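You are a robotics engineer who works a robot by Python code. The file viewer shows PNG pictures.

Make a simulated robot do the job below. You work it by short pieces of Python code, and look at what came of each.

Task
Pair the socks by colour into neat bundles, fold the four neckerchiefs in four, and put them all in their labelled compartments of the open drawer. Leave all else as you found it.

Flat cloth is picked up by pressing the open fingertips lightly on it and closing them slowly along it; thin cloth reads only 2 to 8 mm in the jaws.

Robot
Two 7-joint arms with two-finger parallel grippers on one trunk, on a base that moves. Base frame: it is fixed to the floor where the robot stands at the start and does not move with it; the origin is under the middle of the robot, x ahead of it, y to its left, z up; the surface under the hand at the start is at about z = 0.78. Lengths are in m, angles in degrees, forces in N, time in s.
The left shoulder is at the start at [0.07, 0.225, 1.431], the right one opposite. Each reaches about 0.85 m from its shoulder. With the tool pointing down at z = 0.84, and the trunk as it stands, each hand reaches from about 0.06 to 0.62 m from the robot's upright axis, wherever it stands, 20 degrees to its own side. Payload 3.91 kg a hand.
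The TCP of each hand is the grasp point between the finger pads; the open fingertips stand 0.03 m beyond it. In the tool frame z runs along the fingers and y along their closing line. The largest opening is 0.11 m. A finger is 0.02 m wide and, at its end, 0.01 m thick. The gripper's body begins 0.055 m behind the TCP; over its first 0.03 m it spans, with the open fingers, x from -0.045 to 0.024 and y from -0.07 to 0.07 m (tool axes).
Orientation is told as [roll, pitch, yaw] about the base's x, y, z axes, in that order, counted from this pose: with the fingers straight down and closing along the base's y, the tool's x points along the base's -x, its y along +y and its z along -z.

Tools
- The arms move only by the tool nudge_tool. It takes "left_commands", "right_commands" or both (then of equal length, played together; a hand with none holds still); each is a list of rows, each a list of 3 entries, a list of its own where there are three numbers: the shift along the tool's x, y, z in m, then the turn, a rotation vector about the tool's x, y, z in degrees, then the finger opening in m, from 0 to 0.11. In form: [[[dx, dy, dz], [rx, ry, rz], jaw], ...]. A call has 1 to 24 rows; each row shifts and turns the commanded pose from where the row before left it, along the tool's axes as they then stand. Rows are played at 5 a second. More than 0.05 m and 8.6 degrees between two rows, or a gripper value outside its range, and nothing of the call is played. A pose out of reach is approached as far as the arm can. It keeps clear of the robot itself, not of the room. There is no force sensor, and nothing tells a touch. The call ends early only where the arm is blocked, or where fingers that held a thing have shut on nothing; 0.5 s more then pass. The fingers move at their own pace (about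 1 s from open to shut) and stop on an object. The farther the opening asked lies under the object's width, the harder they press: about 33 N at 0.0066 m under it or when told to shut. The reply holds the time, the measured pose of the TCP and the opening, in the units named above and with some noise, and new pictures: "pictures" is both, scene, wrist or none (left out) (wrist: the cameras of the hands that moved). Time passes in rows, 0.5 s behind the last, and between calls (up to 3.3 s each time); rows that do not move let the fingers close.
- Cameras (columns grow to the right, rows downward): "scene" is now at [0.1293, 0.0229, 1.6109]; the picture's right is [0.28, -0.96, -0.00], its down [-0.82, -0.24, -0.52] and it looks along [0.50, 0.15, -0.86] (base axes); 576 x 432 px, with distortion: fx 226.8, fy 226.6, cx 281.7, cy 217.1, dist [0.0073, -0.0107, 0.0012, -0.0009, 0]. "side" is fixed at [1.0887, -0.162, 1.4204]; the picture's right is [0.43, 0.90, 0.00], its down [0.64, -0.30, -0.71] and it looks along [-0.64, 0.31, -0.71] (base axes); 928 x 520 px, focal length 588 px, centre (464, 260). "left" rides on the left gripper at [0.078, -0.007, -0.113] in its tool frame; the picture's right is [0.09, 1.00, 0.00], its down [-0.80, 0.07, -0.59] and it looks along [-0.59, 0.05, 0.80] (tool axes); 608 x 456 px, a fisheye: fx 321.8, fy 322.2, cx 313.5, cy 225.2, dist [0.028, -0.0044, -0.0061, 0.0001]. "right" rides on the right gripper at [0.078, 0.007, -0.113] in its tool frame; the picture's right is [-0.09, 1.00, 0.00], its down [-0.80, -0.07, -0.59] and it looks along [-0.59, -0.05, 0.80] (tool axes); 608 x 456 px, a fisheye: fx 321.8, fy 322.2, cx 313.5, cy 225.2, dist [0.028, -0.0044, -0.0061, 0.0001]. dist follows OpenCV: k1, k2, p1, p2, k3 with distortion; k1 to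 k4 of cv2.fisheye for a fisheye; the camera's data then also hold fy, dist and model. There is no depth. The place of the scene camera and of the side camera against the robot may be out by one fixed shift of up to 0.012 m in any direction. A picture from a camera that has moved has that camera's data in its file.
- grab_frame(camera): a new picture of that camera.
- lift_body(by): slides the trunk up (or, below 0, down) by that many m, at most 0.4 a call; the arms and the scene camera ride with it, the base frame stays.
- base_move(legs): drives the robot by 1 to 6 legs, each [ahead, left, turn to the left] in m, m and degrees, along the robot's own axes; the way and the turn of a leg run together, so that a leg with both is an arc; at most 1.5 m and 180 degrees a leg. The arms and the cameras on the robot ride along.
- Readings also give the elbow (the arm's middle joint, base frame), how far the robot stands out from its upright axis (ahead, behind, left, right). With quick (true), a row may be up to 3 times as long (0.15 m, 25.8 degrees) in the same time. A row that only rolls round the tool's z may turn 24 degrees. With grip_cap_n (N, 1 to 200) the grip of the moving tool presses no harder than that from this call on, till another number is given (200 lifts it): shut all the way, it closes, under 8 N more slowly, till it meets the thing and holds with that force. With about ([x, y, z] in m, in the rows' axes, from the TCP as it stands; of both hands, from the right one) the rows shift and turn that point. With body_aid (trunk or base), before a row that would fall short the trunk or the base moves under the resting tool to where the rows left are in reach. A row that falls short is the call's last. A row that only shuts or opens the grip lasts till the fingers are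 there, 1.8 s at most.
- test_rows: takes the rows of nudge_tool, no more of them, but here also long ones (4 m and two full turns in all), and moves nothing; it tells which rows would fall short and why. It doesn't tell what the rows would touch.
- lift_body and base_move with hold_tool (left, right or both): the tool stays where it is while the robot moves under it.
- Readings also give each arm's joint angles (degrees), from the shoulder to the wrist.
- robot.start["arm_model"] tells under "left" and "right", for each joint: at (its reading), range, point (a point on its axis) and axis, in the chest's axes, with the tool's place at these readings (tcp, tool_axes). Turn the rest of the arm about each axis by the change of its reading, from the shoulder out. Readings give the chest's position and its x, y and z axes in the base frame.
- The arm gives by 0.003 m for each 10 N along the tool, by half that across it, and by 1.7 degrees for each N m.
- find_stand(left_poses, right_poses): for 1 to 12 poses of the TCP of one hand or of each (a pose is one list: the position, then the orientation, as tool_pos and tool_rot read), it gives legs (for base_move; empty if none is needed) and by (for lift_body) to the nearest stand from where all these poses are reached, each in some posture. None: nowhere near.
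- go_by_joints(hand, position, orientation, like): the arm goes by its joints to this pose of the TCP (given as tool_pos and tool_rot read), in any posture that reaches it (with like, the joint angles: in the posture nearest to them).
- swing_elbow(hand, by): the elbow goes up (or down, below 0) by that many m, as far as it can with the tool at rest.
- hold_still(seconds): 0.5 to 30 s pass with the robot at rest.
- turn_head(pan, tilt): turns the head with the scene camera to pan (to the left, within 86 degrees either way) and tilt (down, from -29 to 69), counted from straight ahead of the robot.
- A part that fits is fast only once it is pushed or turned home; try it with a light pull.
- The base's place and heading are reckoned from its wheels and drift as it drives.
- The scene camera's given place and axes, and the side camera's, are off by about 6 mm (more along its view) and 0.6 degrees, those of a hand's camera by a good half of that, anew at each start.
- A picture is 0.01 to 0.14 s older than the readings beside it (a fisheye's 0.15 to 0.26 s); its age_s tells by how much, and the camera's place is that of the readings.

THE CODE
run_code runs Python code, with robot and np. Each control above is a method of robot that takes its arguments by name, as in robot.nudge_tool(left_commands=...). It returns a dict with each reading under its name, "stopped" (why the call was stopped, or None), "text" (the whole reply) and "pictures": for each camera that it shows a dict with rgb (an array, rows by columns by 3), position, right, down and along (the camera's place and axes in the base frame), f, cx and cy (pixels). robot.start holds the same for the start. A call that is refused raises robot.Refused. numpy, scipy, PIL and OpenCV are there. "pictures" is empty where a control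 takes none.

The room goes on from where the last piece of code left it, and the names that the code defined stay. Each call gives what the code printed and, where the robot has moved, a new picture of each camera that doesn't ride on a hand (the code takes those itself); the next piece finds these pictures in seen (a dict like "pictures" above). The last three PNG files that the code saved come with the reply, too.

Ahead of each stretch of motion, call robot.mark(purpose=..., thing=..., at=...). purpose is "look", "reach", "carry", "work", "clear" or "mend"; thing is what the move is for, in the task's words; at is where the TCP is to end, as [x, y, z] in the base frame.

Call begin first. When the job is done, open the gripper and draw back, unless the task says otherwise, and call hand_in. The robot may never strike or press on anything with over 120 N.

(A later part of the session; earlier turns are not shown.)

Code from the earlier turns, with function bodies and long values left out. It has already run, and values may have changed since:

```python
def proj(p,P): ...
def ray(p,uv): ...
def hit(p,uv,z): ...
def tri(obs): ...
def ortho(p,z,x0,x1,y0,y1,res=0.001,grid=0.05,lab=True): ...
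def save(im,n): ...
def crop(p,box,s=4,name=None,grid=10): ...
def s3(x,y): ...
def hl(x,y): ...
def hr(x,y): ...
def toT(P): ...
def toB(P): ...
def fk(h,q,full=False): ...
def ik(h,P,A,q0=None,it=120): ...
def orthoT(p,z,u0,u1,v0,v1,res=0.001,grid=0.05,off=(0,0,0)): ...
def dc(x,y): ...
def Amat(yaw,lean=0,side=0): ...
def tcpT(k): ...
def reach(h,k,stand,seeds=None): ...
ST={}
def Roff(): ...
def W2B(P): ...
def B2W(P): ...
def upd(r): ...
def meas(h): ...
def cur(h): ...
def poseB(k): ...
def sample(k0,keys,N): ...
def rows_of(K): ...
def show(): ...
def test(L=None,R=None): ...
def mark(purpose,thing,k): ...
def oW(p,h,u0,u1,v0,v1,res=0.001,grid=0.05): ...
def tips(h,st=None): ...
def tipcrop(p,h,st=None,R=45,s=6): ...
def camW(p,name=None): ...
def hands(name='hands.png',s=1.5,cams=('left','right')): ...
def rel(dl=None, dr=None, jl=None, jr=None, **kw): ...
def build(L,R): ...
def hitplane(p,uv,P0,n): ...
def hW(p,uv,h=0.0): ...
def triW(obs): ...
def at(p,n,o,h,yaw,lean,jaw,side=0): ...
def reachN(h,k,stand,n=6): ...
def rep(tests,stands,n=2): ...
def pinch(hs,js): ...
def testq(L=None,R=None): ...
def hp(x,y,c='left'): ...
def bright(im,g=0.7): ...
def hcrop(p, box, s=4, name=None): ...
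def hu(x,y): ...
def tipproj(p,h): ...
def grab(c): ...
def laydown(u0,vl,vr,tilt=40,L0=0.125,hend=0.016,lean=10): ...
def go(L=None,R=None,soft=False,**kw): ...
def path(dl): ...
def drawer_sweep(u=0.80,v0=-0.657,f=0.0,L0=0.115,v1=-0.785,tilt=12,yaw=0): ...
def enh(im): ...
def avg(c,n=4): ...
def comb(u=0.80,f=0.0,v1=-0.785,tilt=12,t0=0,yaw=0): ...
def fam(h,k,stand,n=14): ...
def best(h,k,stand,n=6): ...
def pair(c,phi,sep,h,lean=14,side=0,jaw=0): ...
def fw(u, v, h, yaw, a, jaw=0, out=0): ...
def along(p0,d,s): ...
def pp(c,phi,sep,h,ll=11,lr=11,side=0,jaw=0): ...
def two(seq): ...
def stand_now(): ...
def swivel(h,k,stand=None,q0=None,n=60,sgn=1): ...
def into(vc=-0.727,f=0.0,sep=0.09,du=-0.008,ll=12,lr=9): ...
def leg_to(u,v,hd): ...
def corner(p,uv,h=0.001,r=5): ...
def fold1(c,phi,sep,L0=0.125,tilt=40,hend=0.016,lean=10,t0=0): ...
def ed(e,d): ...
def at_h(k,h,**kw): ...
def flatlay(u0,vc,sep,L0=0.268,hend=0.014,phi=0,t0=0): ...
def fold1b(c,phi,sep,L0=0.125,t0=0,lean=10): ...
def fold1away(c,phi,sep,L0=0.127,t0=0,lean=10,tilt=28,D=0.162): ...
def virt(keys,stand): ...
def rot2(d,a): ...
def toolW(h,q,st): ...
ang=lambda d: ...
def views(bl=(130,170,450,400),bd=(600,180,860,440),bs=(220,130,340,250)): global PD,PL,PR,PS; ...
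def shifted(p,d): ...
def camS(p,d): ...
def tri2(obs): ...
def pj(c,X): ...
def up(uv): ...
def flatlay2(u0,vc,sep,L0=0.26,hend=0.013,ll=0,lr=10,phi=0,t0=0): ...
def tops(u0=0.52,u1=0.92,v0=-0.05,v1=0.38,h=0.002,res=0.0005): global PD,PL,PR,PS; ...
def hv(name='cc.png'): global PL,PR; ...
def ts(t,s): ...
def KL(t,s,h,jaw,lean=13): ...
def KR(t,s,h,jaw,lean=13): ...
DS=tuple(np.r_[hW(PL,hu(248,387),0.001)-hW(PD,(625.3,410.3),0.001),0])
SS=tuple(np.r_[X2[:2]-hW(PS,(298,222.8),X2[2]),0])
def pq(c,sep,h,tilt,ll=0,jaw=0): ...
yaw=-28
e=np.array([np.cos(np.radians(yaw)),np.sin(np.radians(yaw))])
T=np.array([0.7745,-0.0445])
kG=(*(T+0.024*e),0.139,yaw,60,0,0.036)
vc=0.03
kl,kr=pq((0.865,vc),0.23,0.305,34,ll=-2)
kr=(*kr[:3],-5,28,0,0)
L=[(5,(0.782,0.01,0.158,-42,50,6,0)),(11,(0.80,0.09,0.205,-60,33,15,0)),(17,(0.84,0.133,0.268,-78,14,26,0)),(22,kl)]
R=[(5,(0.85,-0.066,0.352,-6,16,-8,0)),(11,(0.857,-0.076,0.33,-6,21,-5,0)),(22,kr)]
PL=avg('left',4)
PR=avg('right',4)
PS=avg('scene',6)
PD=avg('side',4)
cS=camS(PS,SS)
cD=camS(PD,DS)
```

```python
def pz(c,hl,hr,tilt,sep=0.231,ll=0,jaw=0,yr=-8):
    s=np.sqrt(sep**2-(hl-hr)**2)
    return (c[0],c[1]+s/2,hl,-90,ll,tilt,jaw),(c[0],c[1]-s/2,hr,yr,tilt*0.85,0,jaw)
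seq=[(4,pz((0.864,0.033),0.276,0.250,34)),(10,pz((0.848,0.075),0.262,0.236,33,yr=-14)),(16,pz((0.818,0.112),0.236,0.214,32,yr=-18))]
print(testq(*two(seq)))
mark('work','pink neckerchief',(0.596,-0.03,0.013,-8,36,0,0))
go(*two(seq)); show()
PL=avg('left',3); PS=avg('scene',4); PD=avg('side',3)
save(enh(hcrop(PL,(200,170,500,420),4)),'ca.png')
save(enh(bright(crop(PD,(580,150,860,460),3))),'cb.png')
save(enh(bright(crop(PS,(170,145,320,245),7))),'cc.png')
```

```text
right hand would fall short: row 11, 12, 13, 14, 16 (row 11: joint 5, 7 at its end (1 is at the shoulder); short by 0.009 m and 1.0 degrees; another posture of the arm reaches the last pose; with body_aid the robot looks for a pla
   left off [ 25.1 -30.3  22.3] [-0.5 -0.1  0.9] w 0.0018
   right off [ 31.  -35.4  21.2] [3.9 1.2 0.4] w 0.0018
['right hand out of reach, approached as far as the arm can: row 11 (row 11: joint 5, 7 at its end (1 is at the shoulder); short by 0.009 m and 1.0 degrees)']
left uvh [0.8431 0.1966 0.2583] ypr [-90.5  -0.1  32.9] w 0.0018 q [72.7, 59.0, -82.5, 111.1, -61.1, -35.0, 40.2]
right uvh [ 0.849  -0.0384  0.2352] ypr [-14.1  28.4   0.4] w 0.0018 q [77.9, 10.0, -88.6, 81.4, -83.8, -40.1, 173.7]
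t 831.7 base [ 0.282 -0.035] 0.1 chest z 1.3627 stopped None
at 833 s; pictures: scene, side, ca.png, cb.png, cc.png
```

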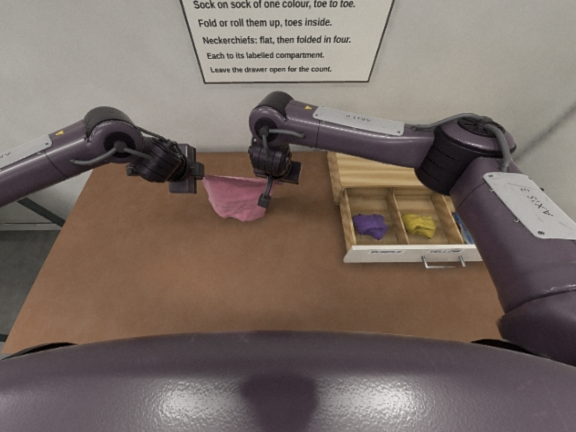

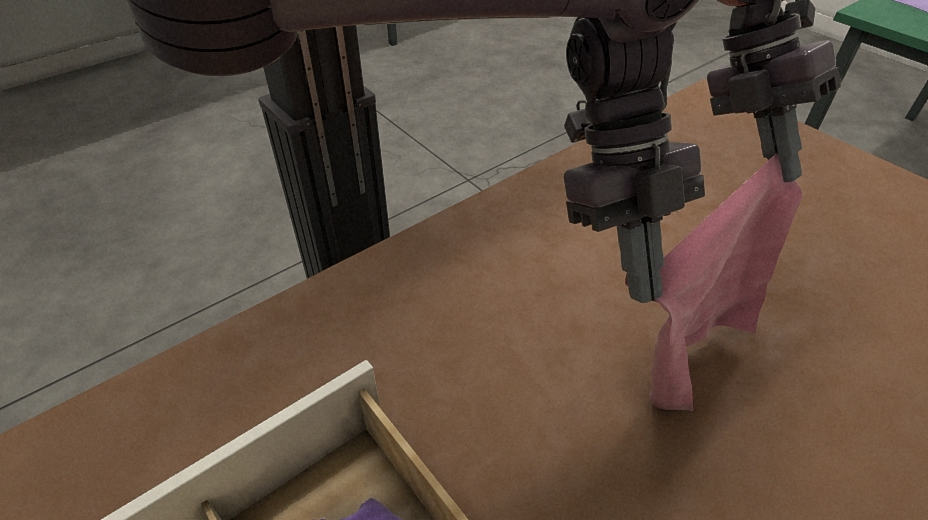

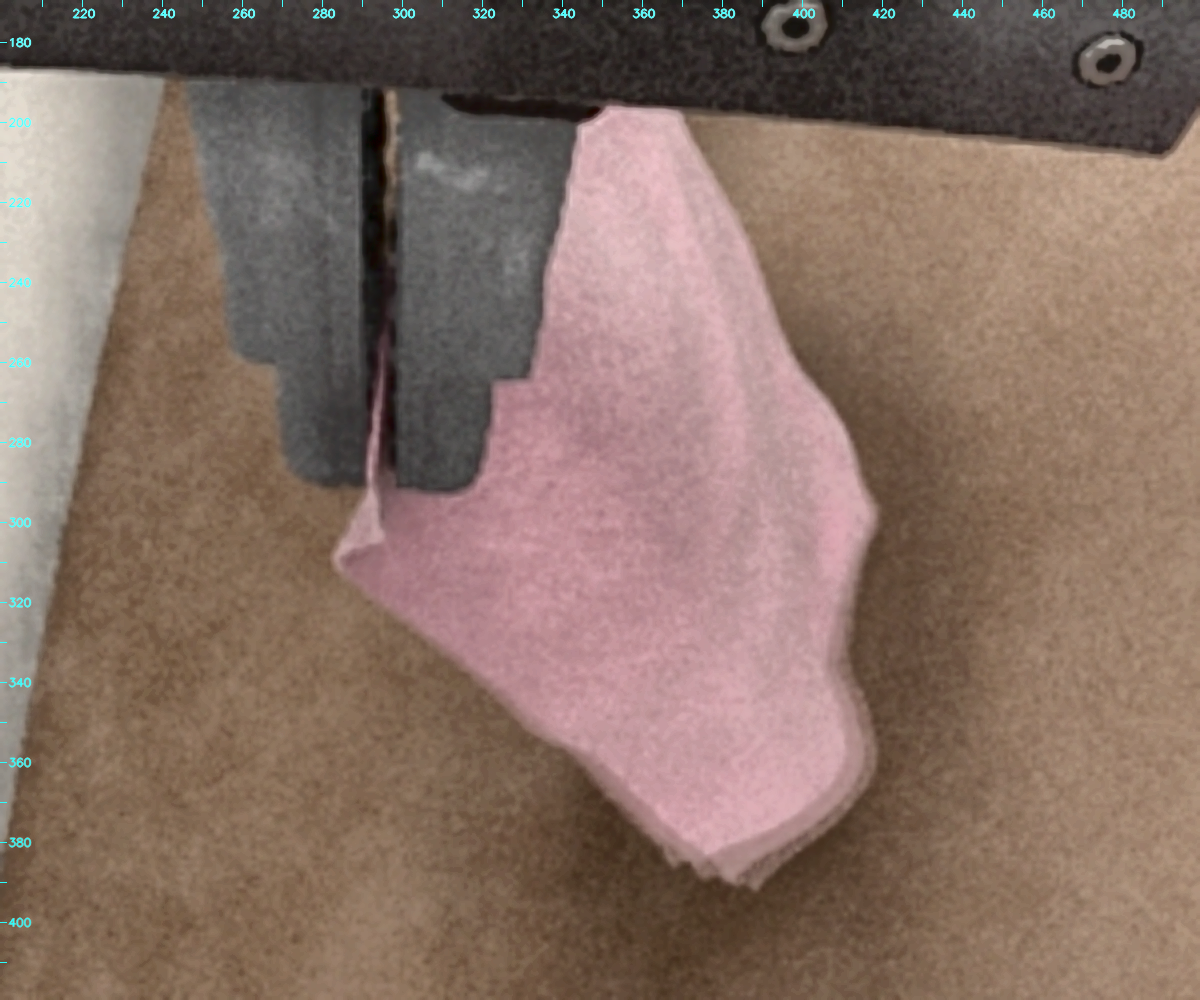

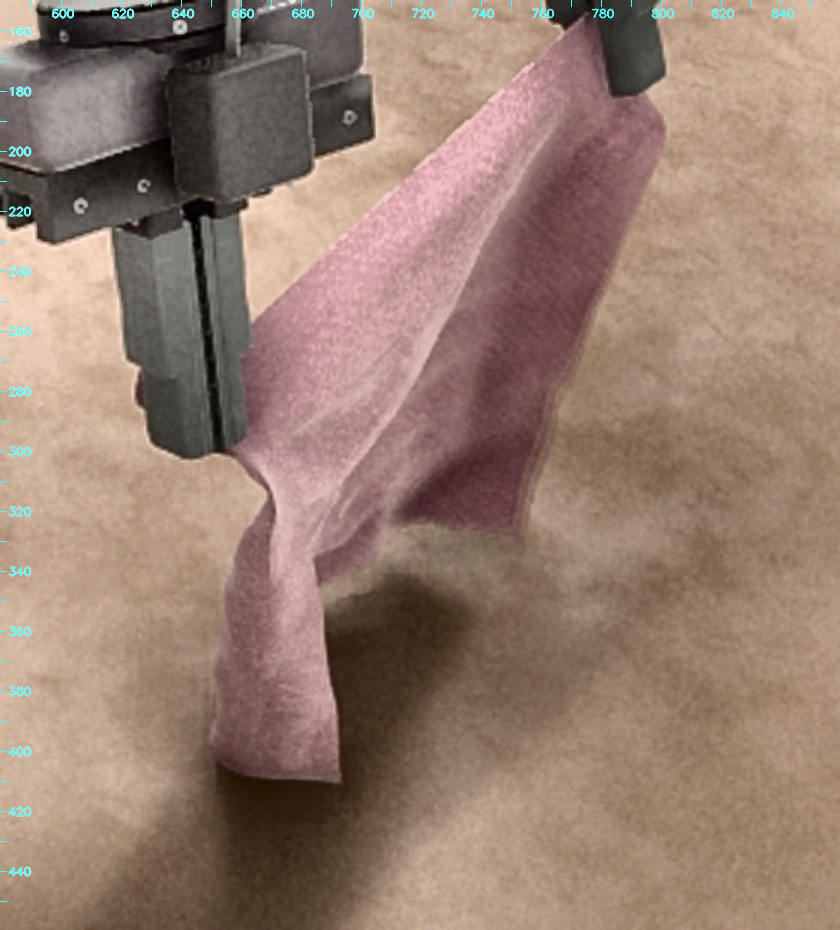

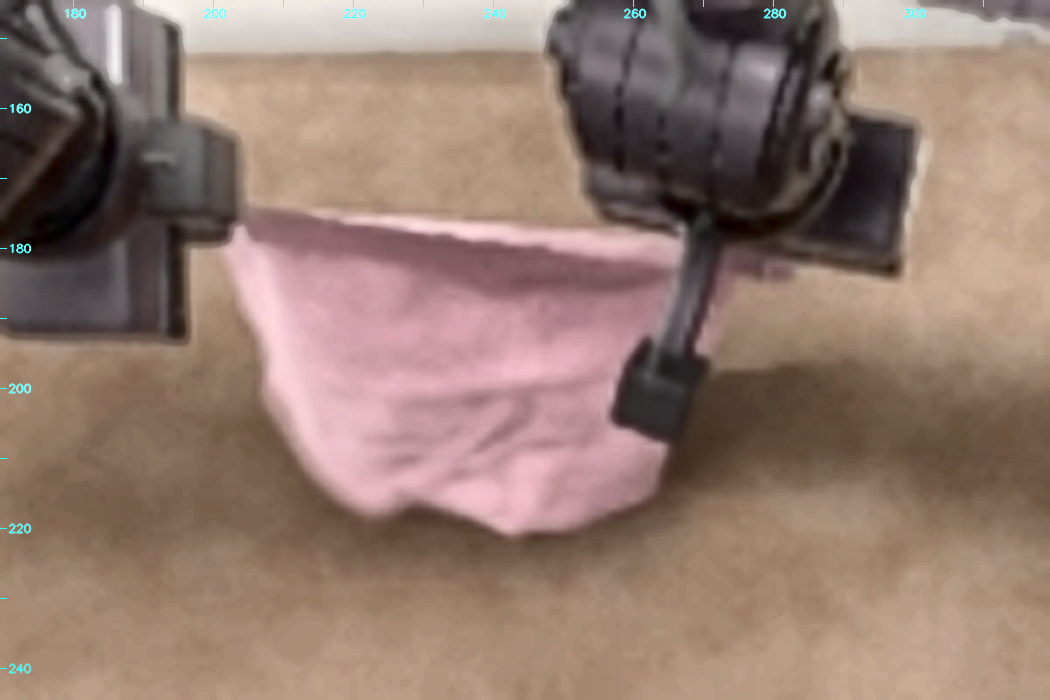

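```python
seq=[(4,pz((0.838,0.098),0.25,0.222,33,yr=-2)),(10,pz((0.812,0.135),0.228,0.203,32,yr=8))]
t=testq(*two(seq)); print(t); assert t.startswith('every')
go(*two(seq)); show()
PL=avg('left',3); PS=avg('scene',4); PD=avg('side',3)
save(enh(hcrop(PL,(200,170,500,420),4)),'ca.png')
save(enh(bright(crop(PD,(580,150,860,460),3))),'cb.png')
save(enh(bright(crop(PS,(150,155,300,255),7))),'cc.png')
```

```text
every row is in reach
   left off [-0.1  0.7 -0.3] [ 0.2  0.1 -0.4] w 0.0018
   right off [ 0.2 -0.2 -0.5] [ 0.2 -0.1 -0.1] w 0.0018
left uvh [0.8119 0.2505 0.2277] ypr [-89.8   0.1  31.6] w 0.0018 q [67.7, 69.9, -84.0, 114.4, -51.9, -32.7, 31.8]
right uvh [0.8122 0.02   0.2025] ypr [ 8.2 27.1 -0.1] w 0.0018 q [74.8, 9.9, -92.1, 86.4, -71.5, -39.6, 152.2]
t 835.5 base [ 0.282 -0.035] 0.1 chest z 1.3627 stopped None
at 836 s; pictures: scene, side, ca.png, cb.png, cc.png
```

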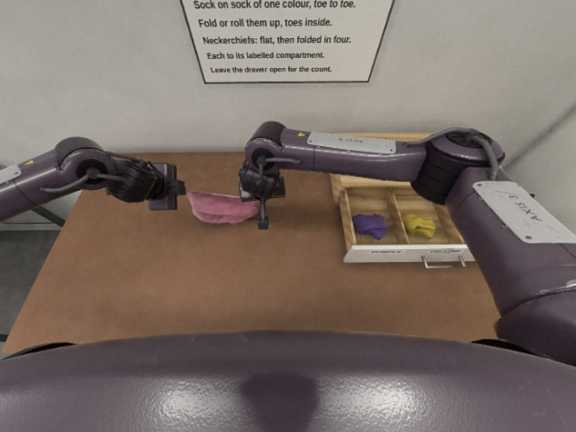

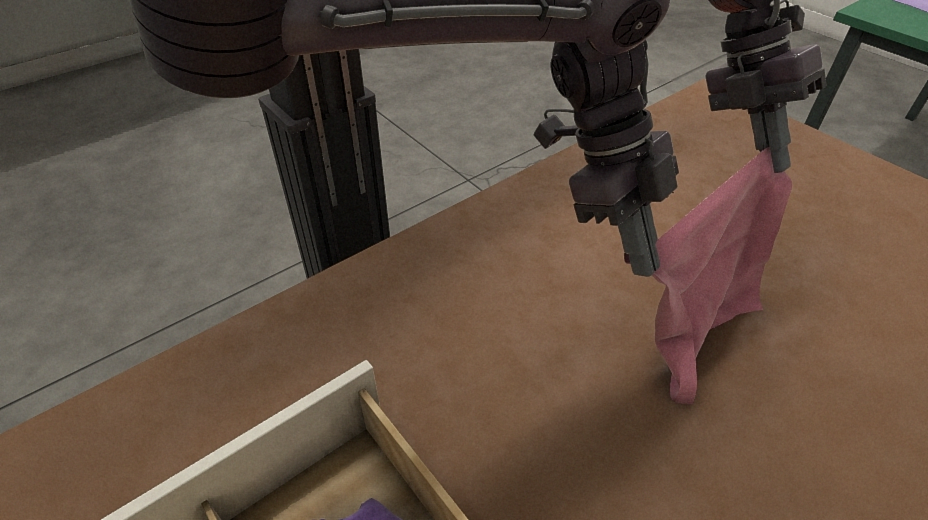

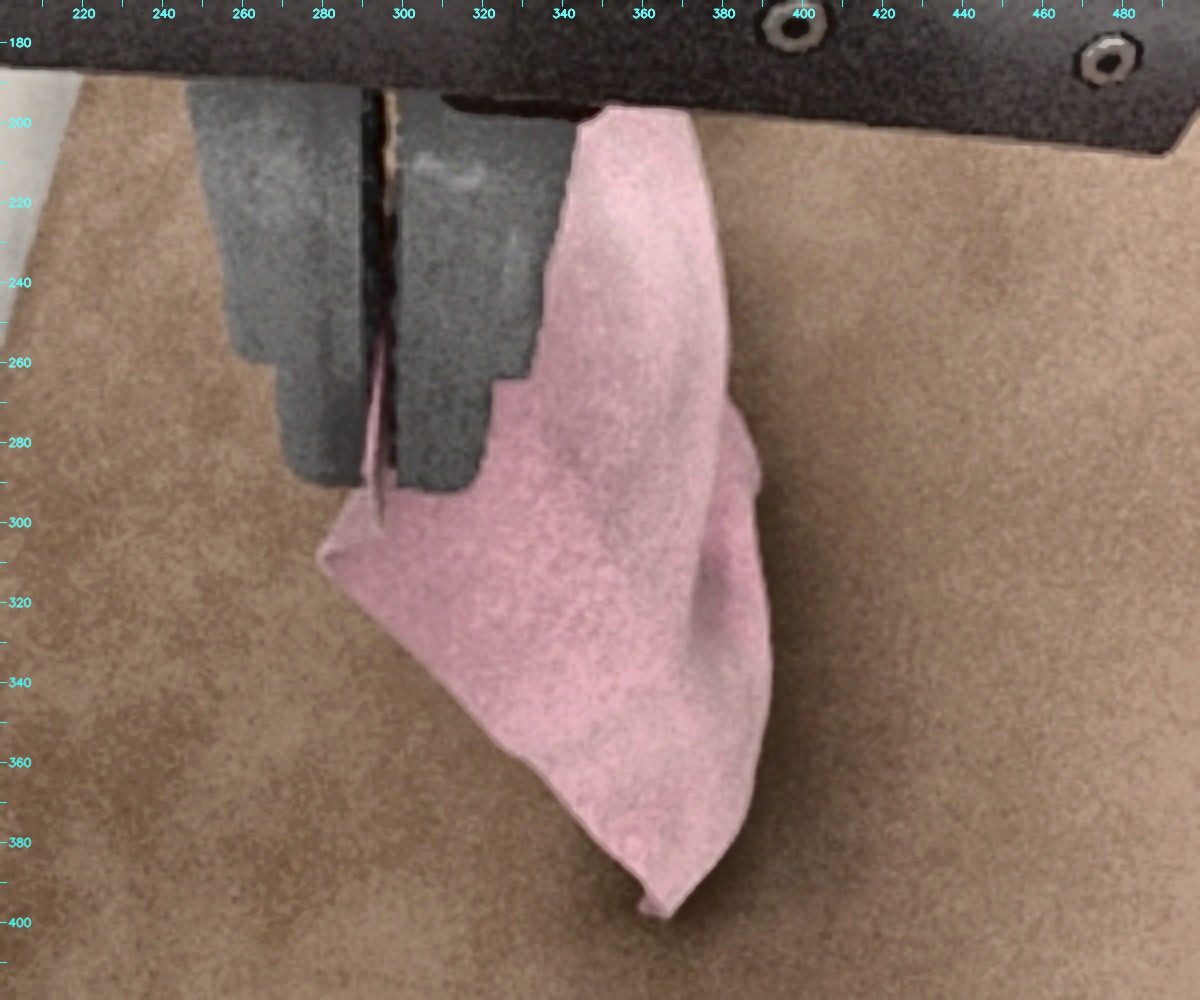

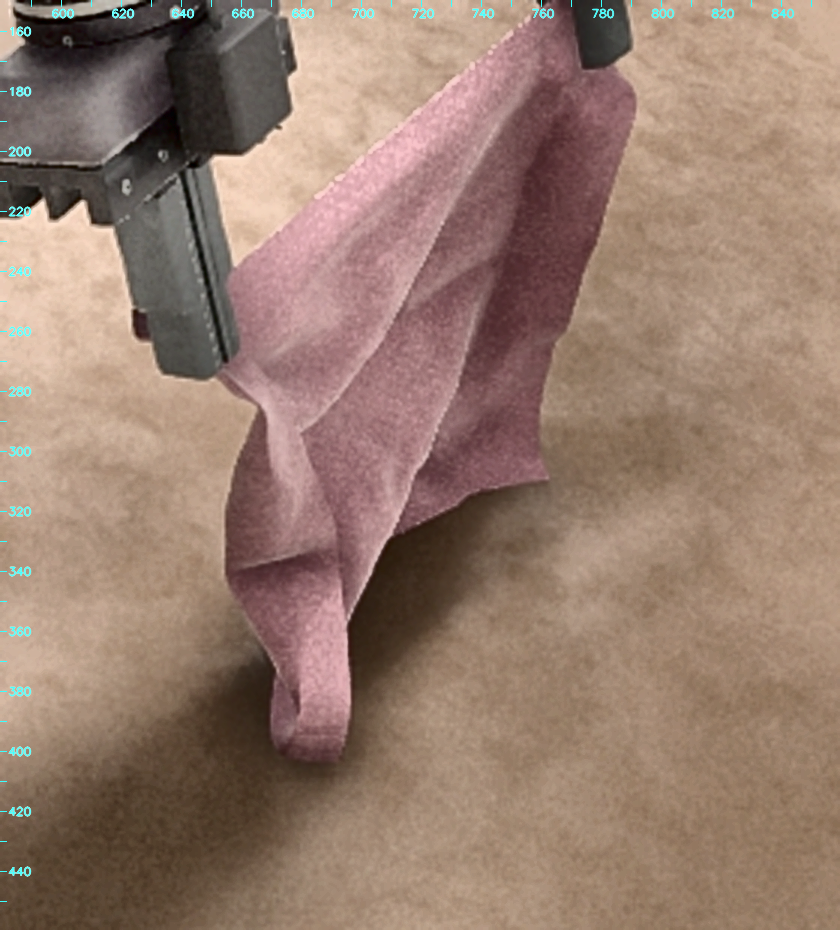

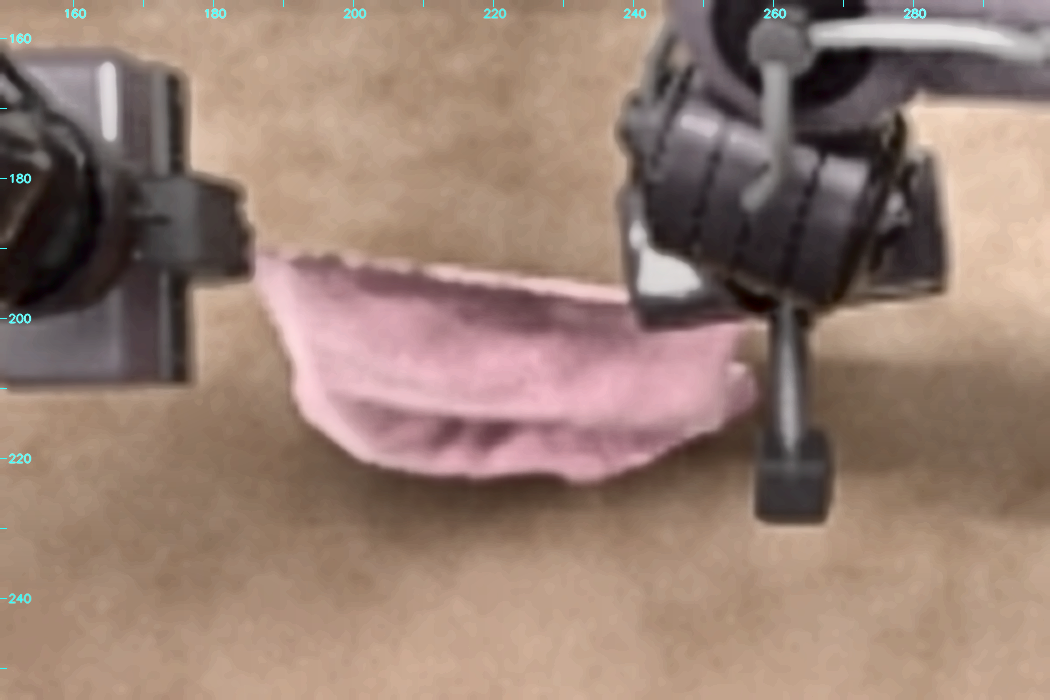

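```python
seq=[(5,pz((0.80,0.137),0.268,0.203,32,yr=10))]
t=testq(*two(seq)); print(t); assert t.startswith('every')
mark('work','pink neckerchief',(0.80,0.145,0.203,10,27,0,0))
go(*two(seq))
r=upd(robot.base_move(legs=[[0.0,0.12,0]])); print(r['stopped']); show()
PL=avg('left',3); PS=avg('scene',4); PD=avg('side',3); PR=avg('right',3)
save(enh(hcrop(PL,(200,170,500,420),4)),'ca.png')
save(enh(bright(crop(PD,(600,80,880,400),3))),'cb.png')
save(enh(bright(crop(PS,(150,155,300,255),7))),'cc.png')
```

```text
every row is in reach
   left off [-0.4 -0.7 -0. ] [ 0.2 -0.2  0.1] w 0.0018
   right off [-0.4  1.2  1.1] [-0.2 -0.2  0.1] w 0.0018
None
left uvh [0.799  0.3653 0.2677] ypr [-89.7  -0.2  32.1] w 0.0018 q [71.0, 72.0, -80.6, 120.0, -60.3, -31.8, 37.9]
right uvh [0.7991 0.1453 0.2041] ypr [ 9.9 27.   0. ] w 0.0018 q [74.5, 9.6, -92.0, 88.3, -72.3, -40.1, 152.7]
t 839.5 base [0.282 0.085] 0.4 chest z 1.3627 stopped None
at 842 s; pictures: scene, side, ca.png, cb.png, cc.png
```

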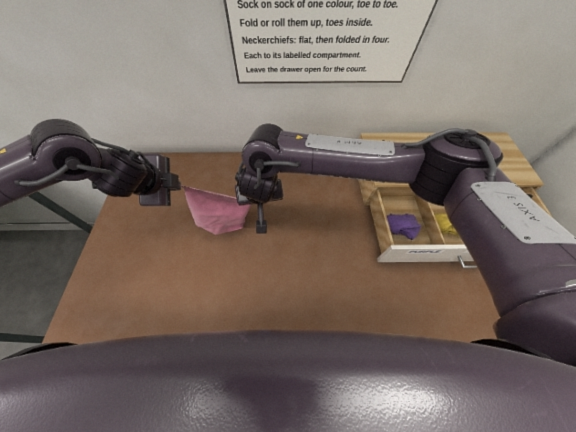

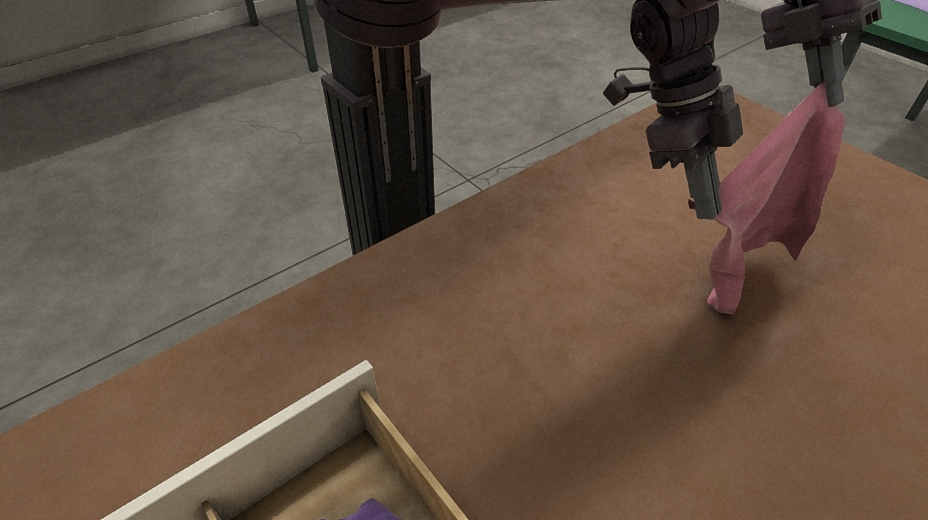

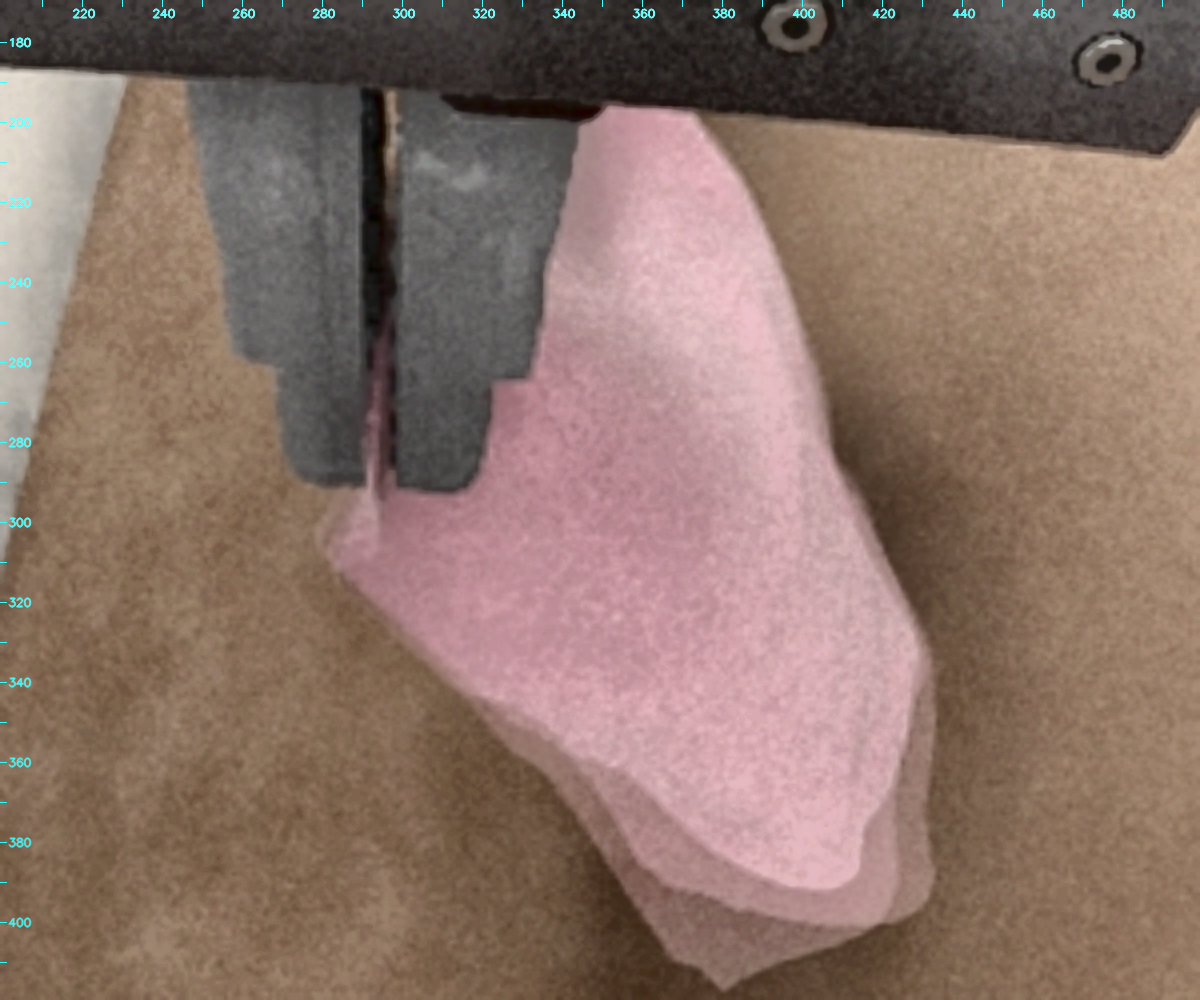

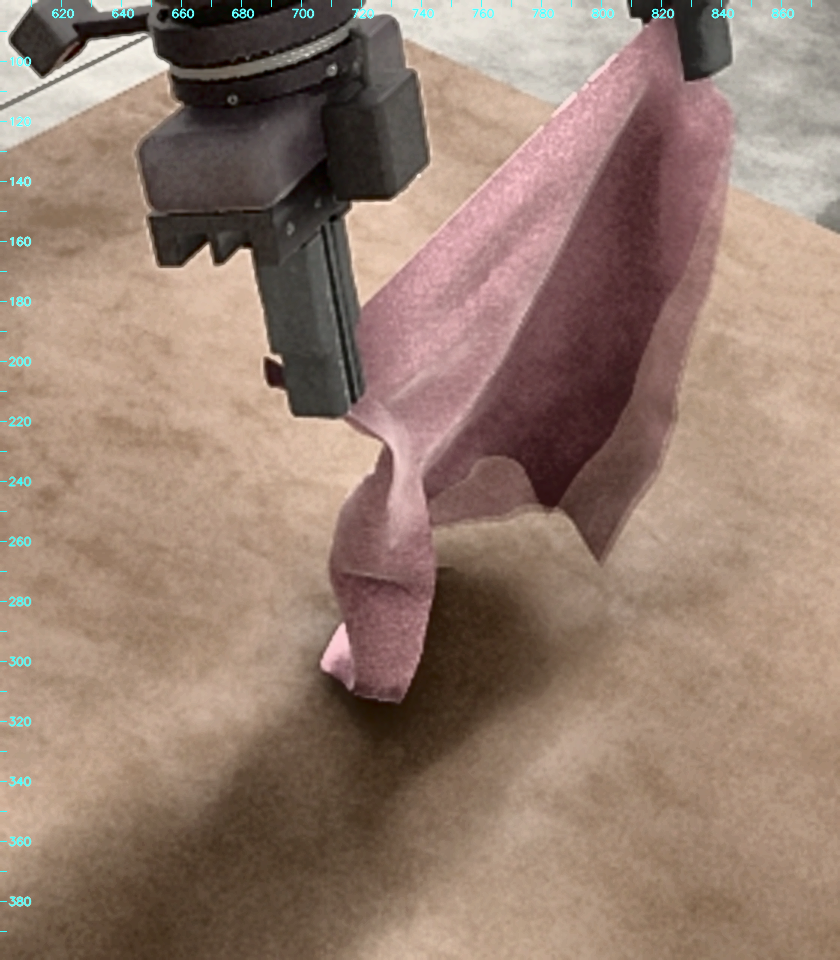

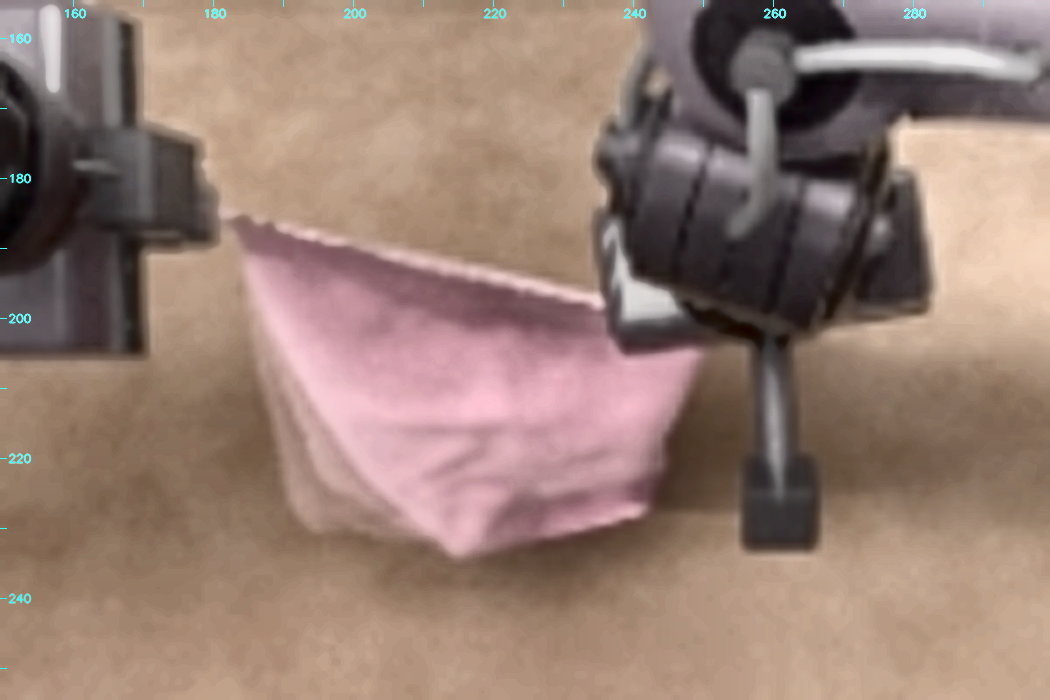

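```python
def lay(uend,yr):
    return [(4,pz((0.783,0.254),0.236,0.195,32,yr=yr[0])),(9,pz((0.732,0.252),0.175,0.152,32,yr=yr[1])),(14,pz((0.672,0.249),0.112,0.102,34,yr=yr[2])),(19,pz((0.612,0.246),0.052,0.05,39,yr=yr[3])),(24,pz((uend,0.244),0.013,0.014,43,yr=yr[4]))]
for uend,yr in[(0.555,(10,10,10,10,10)),(0.555,(12,18,24,30,35)),(0.57,(10,10,10,10,10))]:
    print(uend,yr,testq(*two(lay(uend,yr))))
PS=avg('scene',4); PD=avg('side',3); PR=avg('right',3)
save(enh(bright(crop(PD,(660,160,860,340),5))),'cb.png'); save(enh(hcrop(PR,(100,220,400,455),4)),'ca.png')
```

```text
0.555 (10, 10, 10, 10, 10) every row is in reach
0.555 (12, 18, 24, 30, 35) every row is in reach
0.57 (10, 10, 10, 10, 10) every row is in reach
at 844 s; pictures: scene, side, cb.png, ca.png
```

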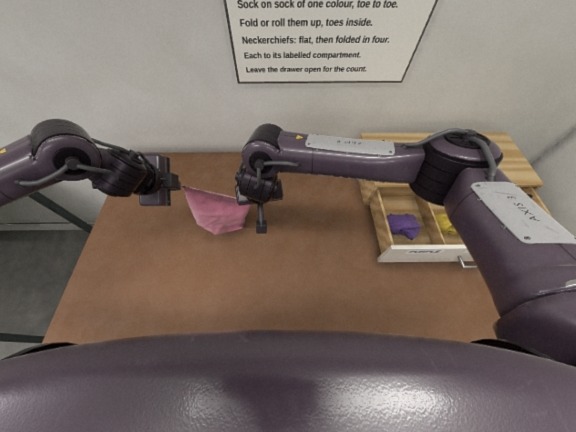

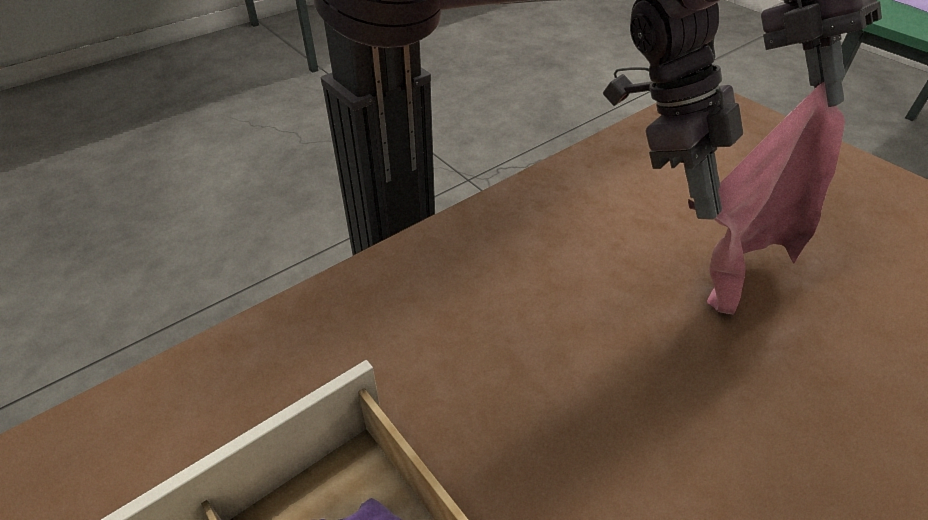

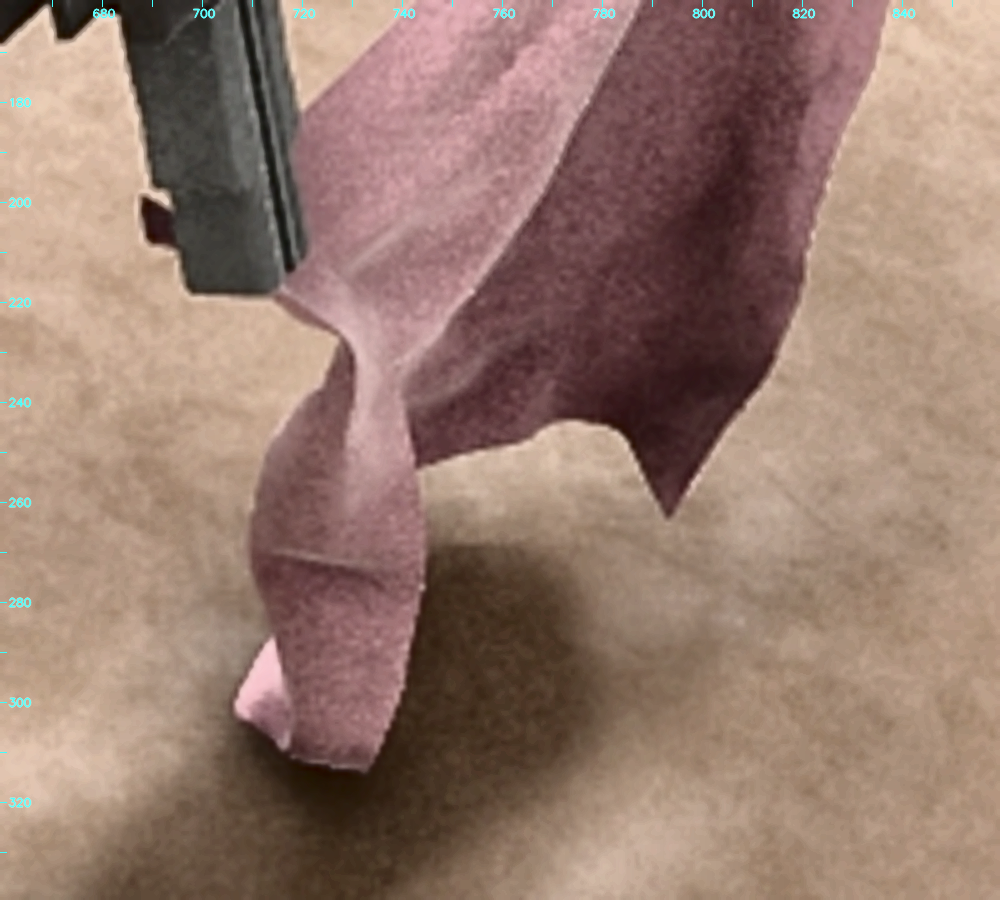

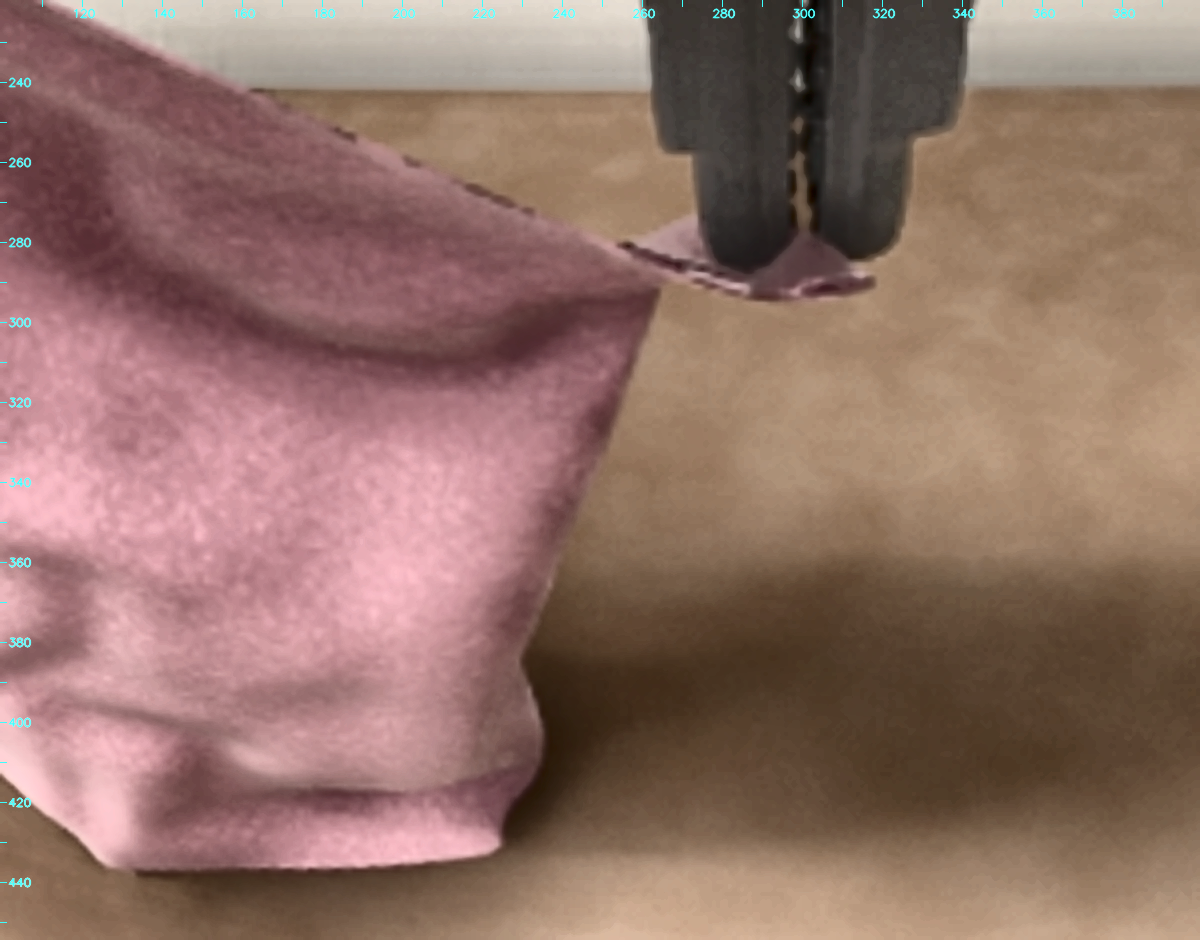

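```python
def py(c,hl,hr,tilt,leanr,yr=10,sep=0.229,ll=0,jaw=0,sr=0):
    s=np.sqrt(sep**2-(hl-hr)**2)
    return (c[0],c[1]+s/2,hl,-90,ll,tilt,jaw),(c[0],c[1]-s/2,hr,yr,leanr,sr,jaw)
for u,vc,ln,yr,sr in[(0.83,0.19,-15,10,0),(0.82,0.18,-20,10,0),(0.82,0.18,-15,15,12),(0.81,0.17,-25,15,10),(0.83,0.17,-5,15,12)]:
    seq=[(5,py(((0.8+u)/2,(0.255+vc)/2+0.01),0.278,0.25,32,(27+ln)/2,yr,sr=sr/2)),(11,py((u,vc),0.285,0.285,32,ln,yr,sr=sr))]
    lay_=[(11+t,py((u-d,vc),h,h,tl,ln*f,yr,sr=sr*f)) for t,d,h,tl,f in[(5,0.03,0.235,32,1),(10,0.10,0.165,31,0.9),(15,0.165,0.10,34,0.6),(20,0.22,0.045,39,0.3),(24,0.262,0.012,43,0)]]
    print(u,vc,ln,yr,sr,testq(*two(seq))[:150],'||',testq(*two(seq+lay_))[:150])
```

```text
0.83 0.19 -15 10 0 every row is in reach || every row is in reach
0.82 0.18 -20 10 0 every row is in reach || every row is in reach
0.82 0.18 -15 15 12 every row is in reach || every row is in reach
0.81 0.17 -25 15 10 every row is in reach || every row is in reach
0.83 0.17 -5 15 12 every row is in reach || every row is in reach
at 844 s; pictures: scene, side
```

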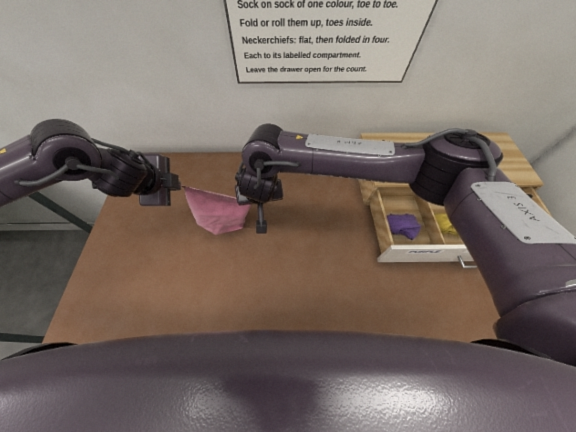

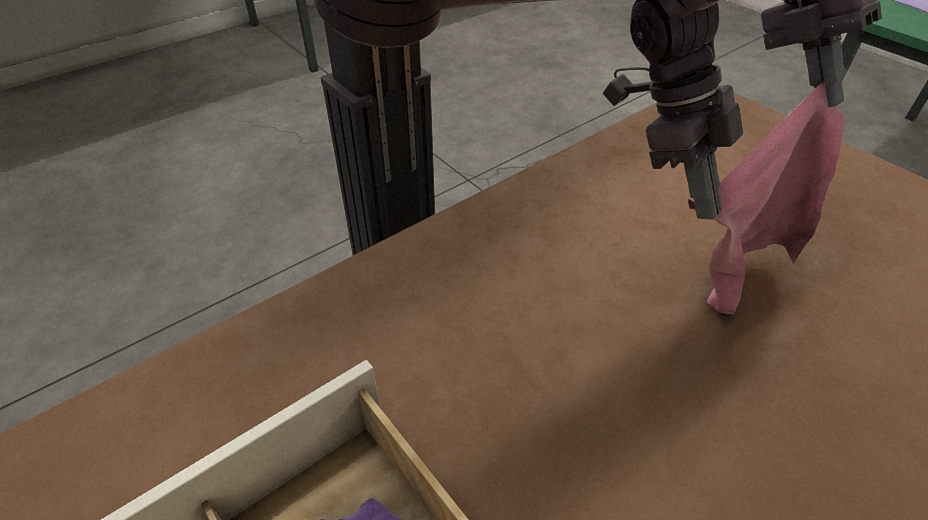

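```python
u,vc,ln=0.83,0.18,-22
seq=[(5,py((0.815,0.23),0.278,0.25,32,3,10)),(12,py((u,vc),0.29,0.29,32,ln,10))]
t=testq(*two(seq)); print(t); assert t.startswith('every')
mark('mend','pink neckerchief',seq[-1][1][1])
go(*two(seq)); show()
for i in range(10): grab('scene')
PS=avg('scene',4); PD=avg('side',3); PR=avg('right',3)
save(enh(bright(crop(PD,(640,70,900,400),3))),'cb.png'); save(enh(hcrop(PR,(60,170,420,455),3)),'ca.png'); save(enh(bright(crop(PS,(180,130,320,240),7))),'cc.png')
```

```text
right hand would fall short: row 11 (row 11: joint 3 at its end (1 is at the shoulder); short by 0.007 m and 2.0 degrees; no clear posture reaches the last pose from here; it does with the base 0.1 m ahead and 0.0 to the left; it 
Traceback (most recent call last):
  File "code249", line 3, in <module>
    t=testq(*two(seq)); print(t); assert t.startswith('every')
                                         ~~~~~~~~~~~~^^^^^^^^^
AssertionError
at 844 s; pictures: scene, side
```

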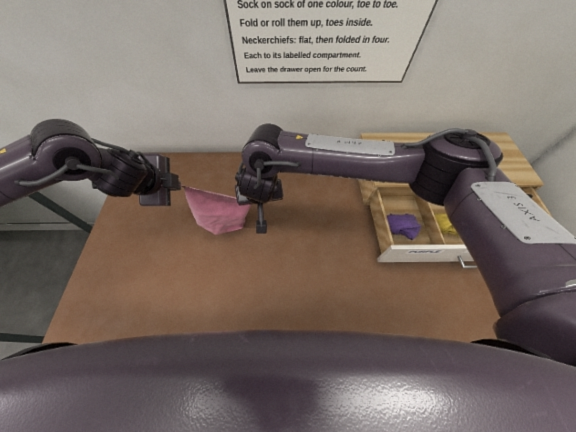

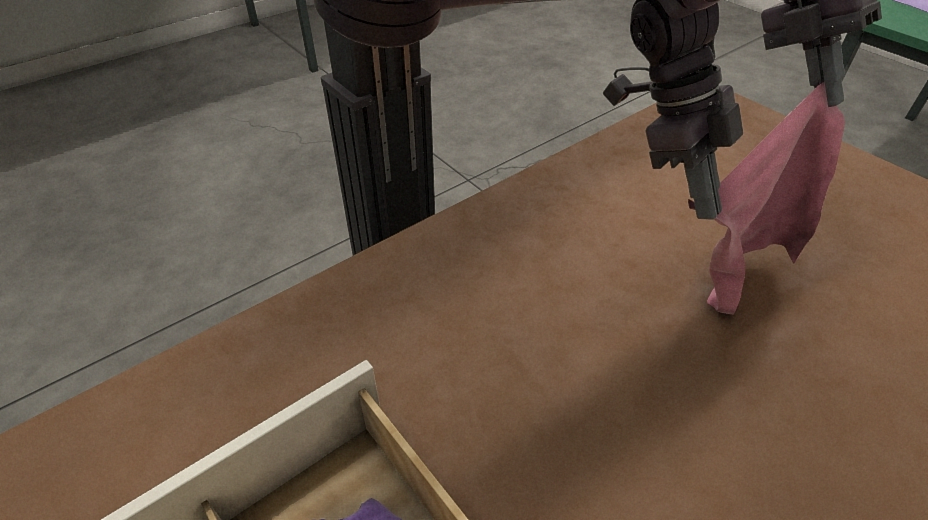

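```python
u,vc,ln=0.825,0.18,-14
seq=[(5,py((0.812,0.23),0.278,0.25,32,6,12,sr=3)),(12,py((u,vc),0.285,0.285,32,ln,14,sr=6))]
t=testq(*two(seq)); print(t); assert t.startswith('every')
mark('mend','pink neckerchief',seq[-1][1][1])
go(*two(seq)); show()
for i in range(10): grab('scene')
PS=avg('scene',4); PD=avg('side',3); PR=avg('right',3)
save(enh(bright(crop(PD,(640,70,900,400),3))),'cb.png'); save(enh(hcrop(PR,(60,170,420,455),3)),'ca.png'); save(enh(bright(crop(PS,(180,130,320,240),7))),'cc.png')
```

```text
every row is in reach
   left off [ 0.1 -1.3 -0.1] [-0.1 -0.1  0. ] w 0.0018
   right off [-0.  -1.3 -0.3] [-0.2  0.2  0.1] w 0.0018
left uvh [0.8251 0.2932 0.2849] ypr [-90.1  -0.1  32. ] w 0.0018 q [75.1, 56.6, -79.4, 115.3, -71.6, -34.7, 50.0]
right uvh [0.825  0.0642 0.2847] ypr [ 13.8 -13.8   6.1] w 0.0018 q [100.8, -2.7, -118.8, 49.9, -82.1, 40.0, 126.3]
t 847.4 base [0.282 0.085] 0.4 chest z 1.361 stopped None
at 848 s; pictures: scene, side, cb.png, ca.png, cc.png
```

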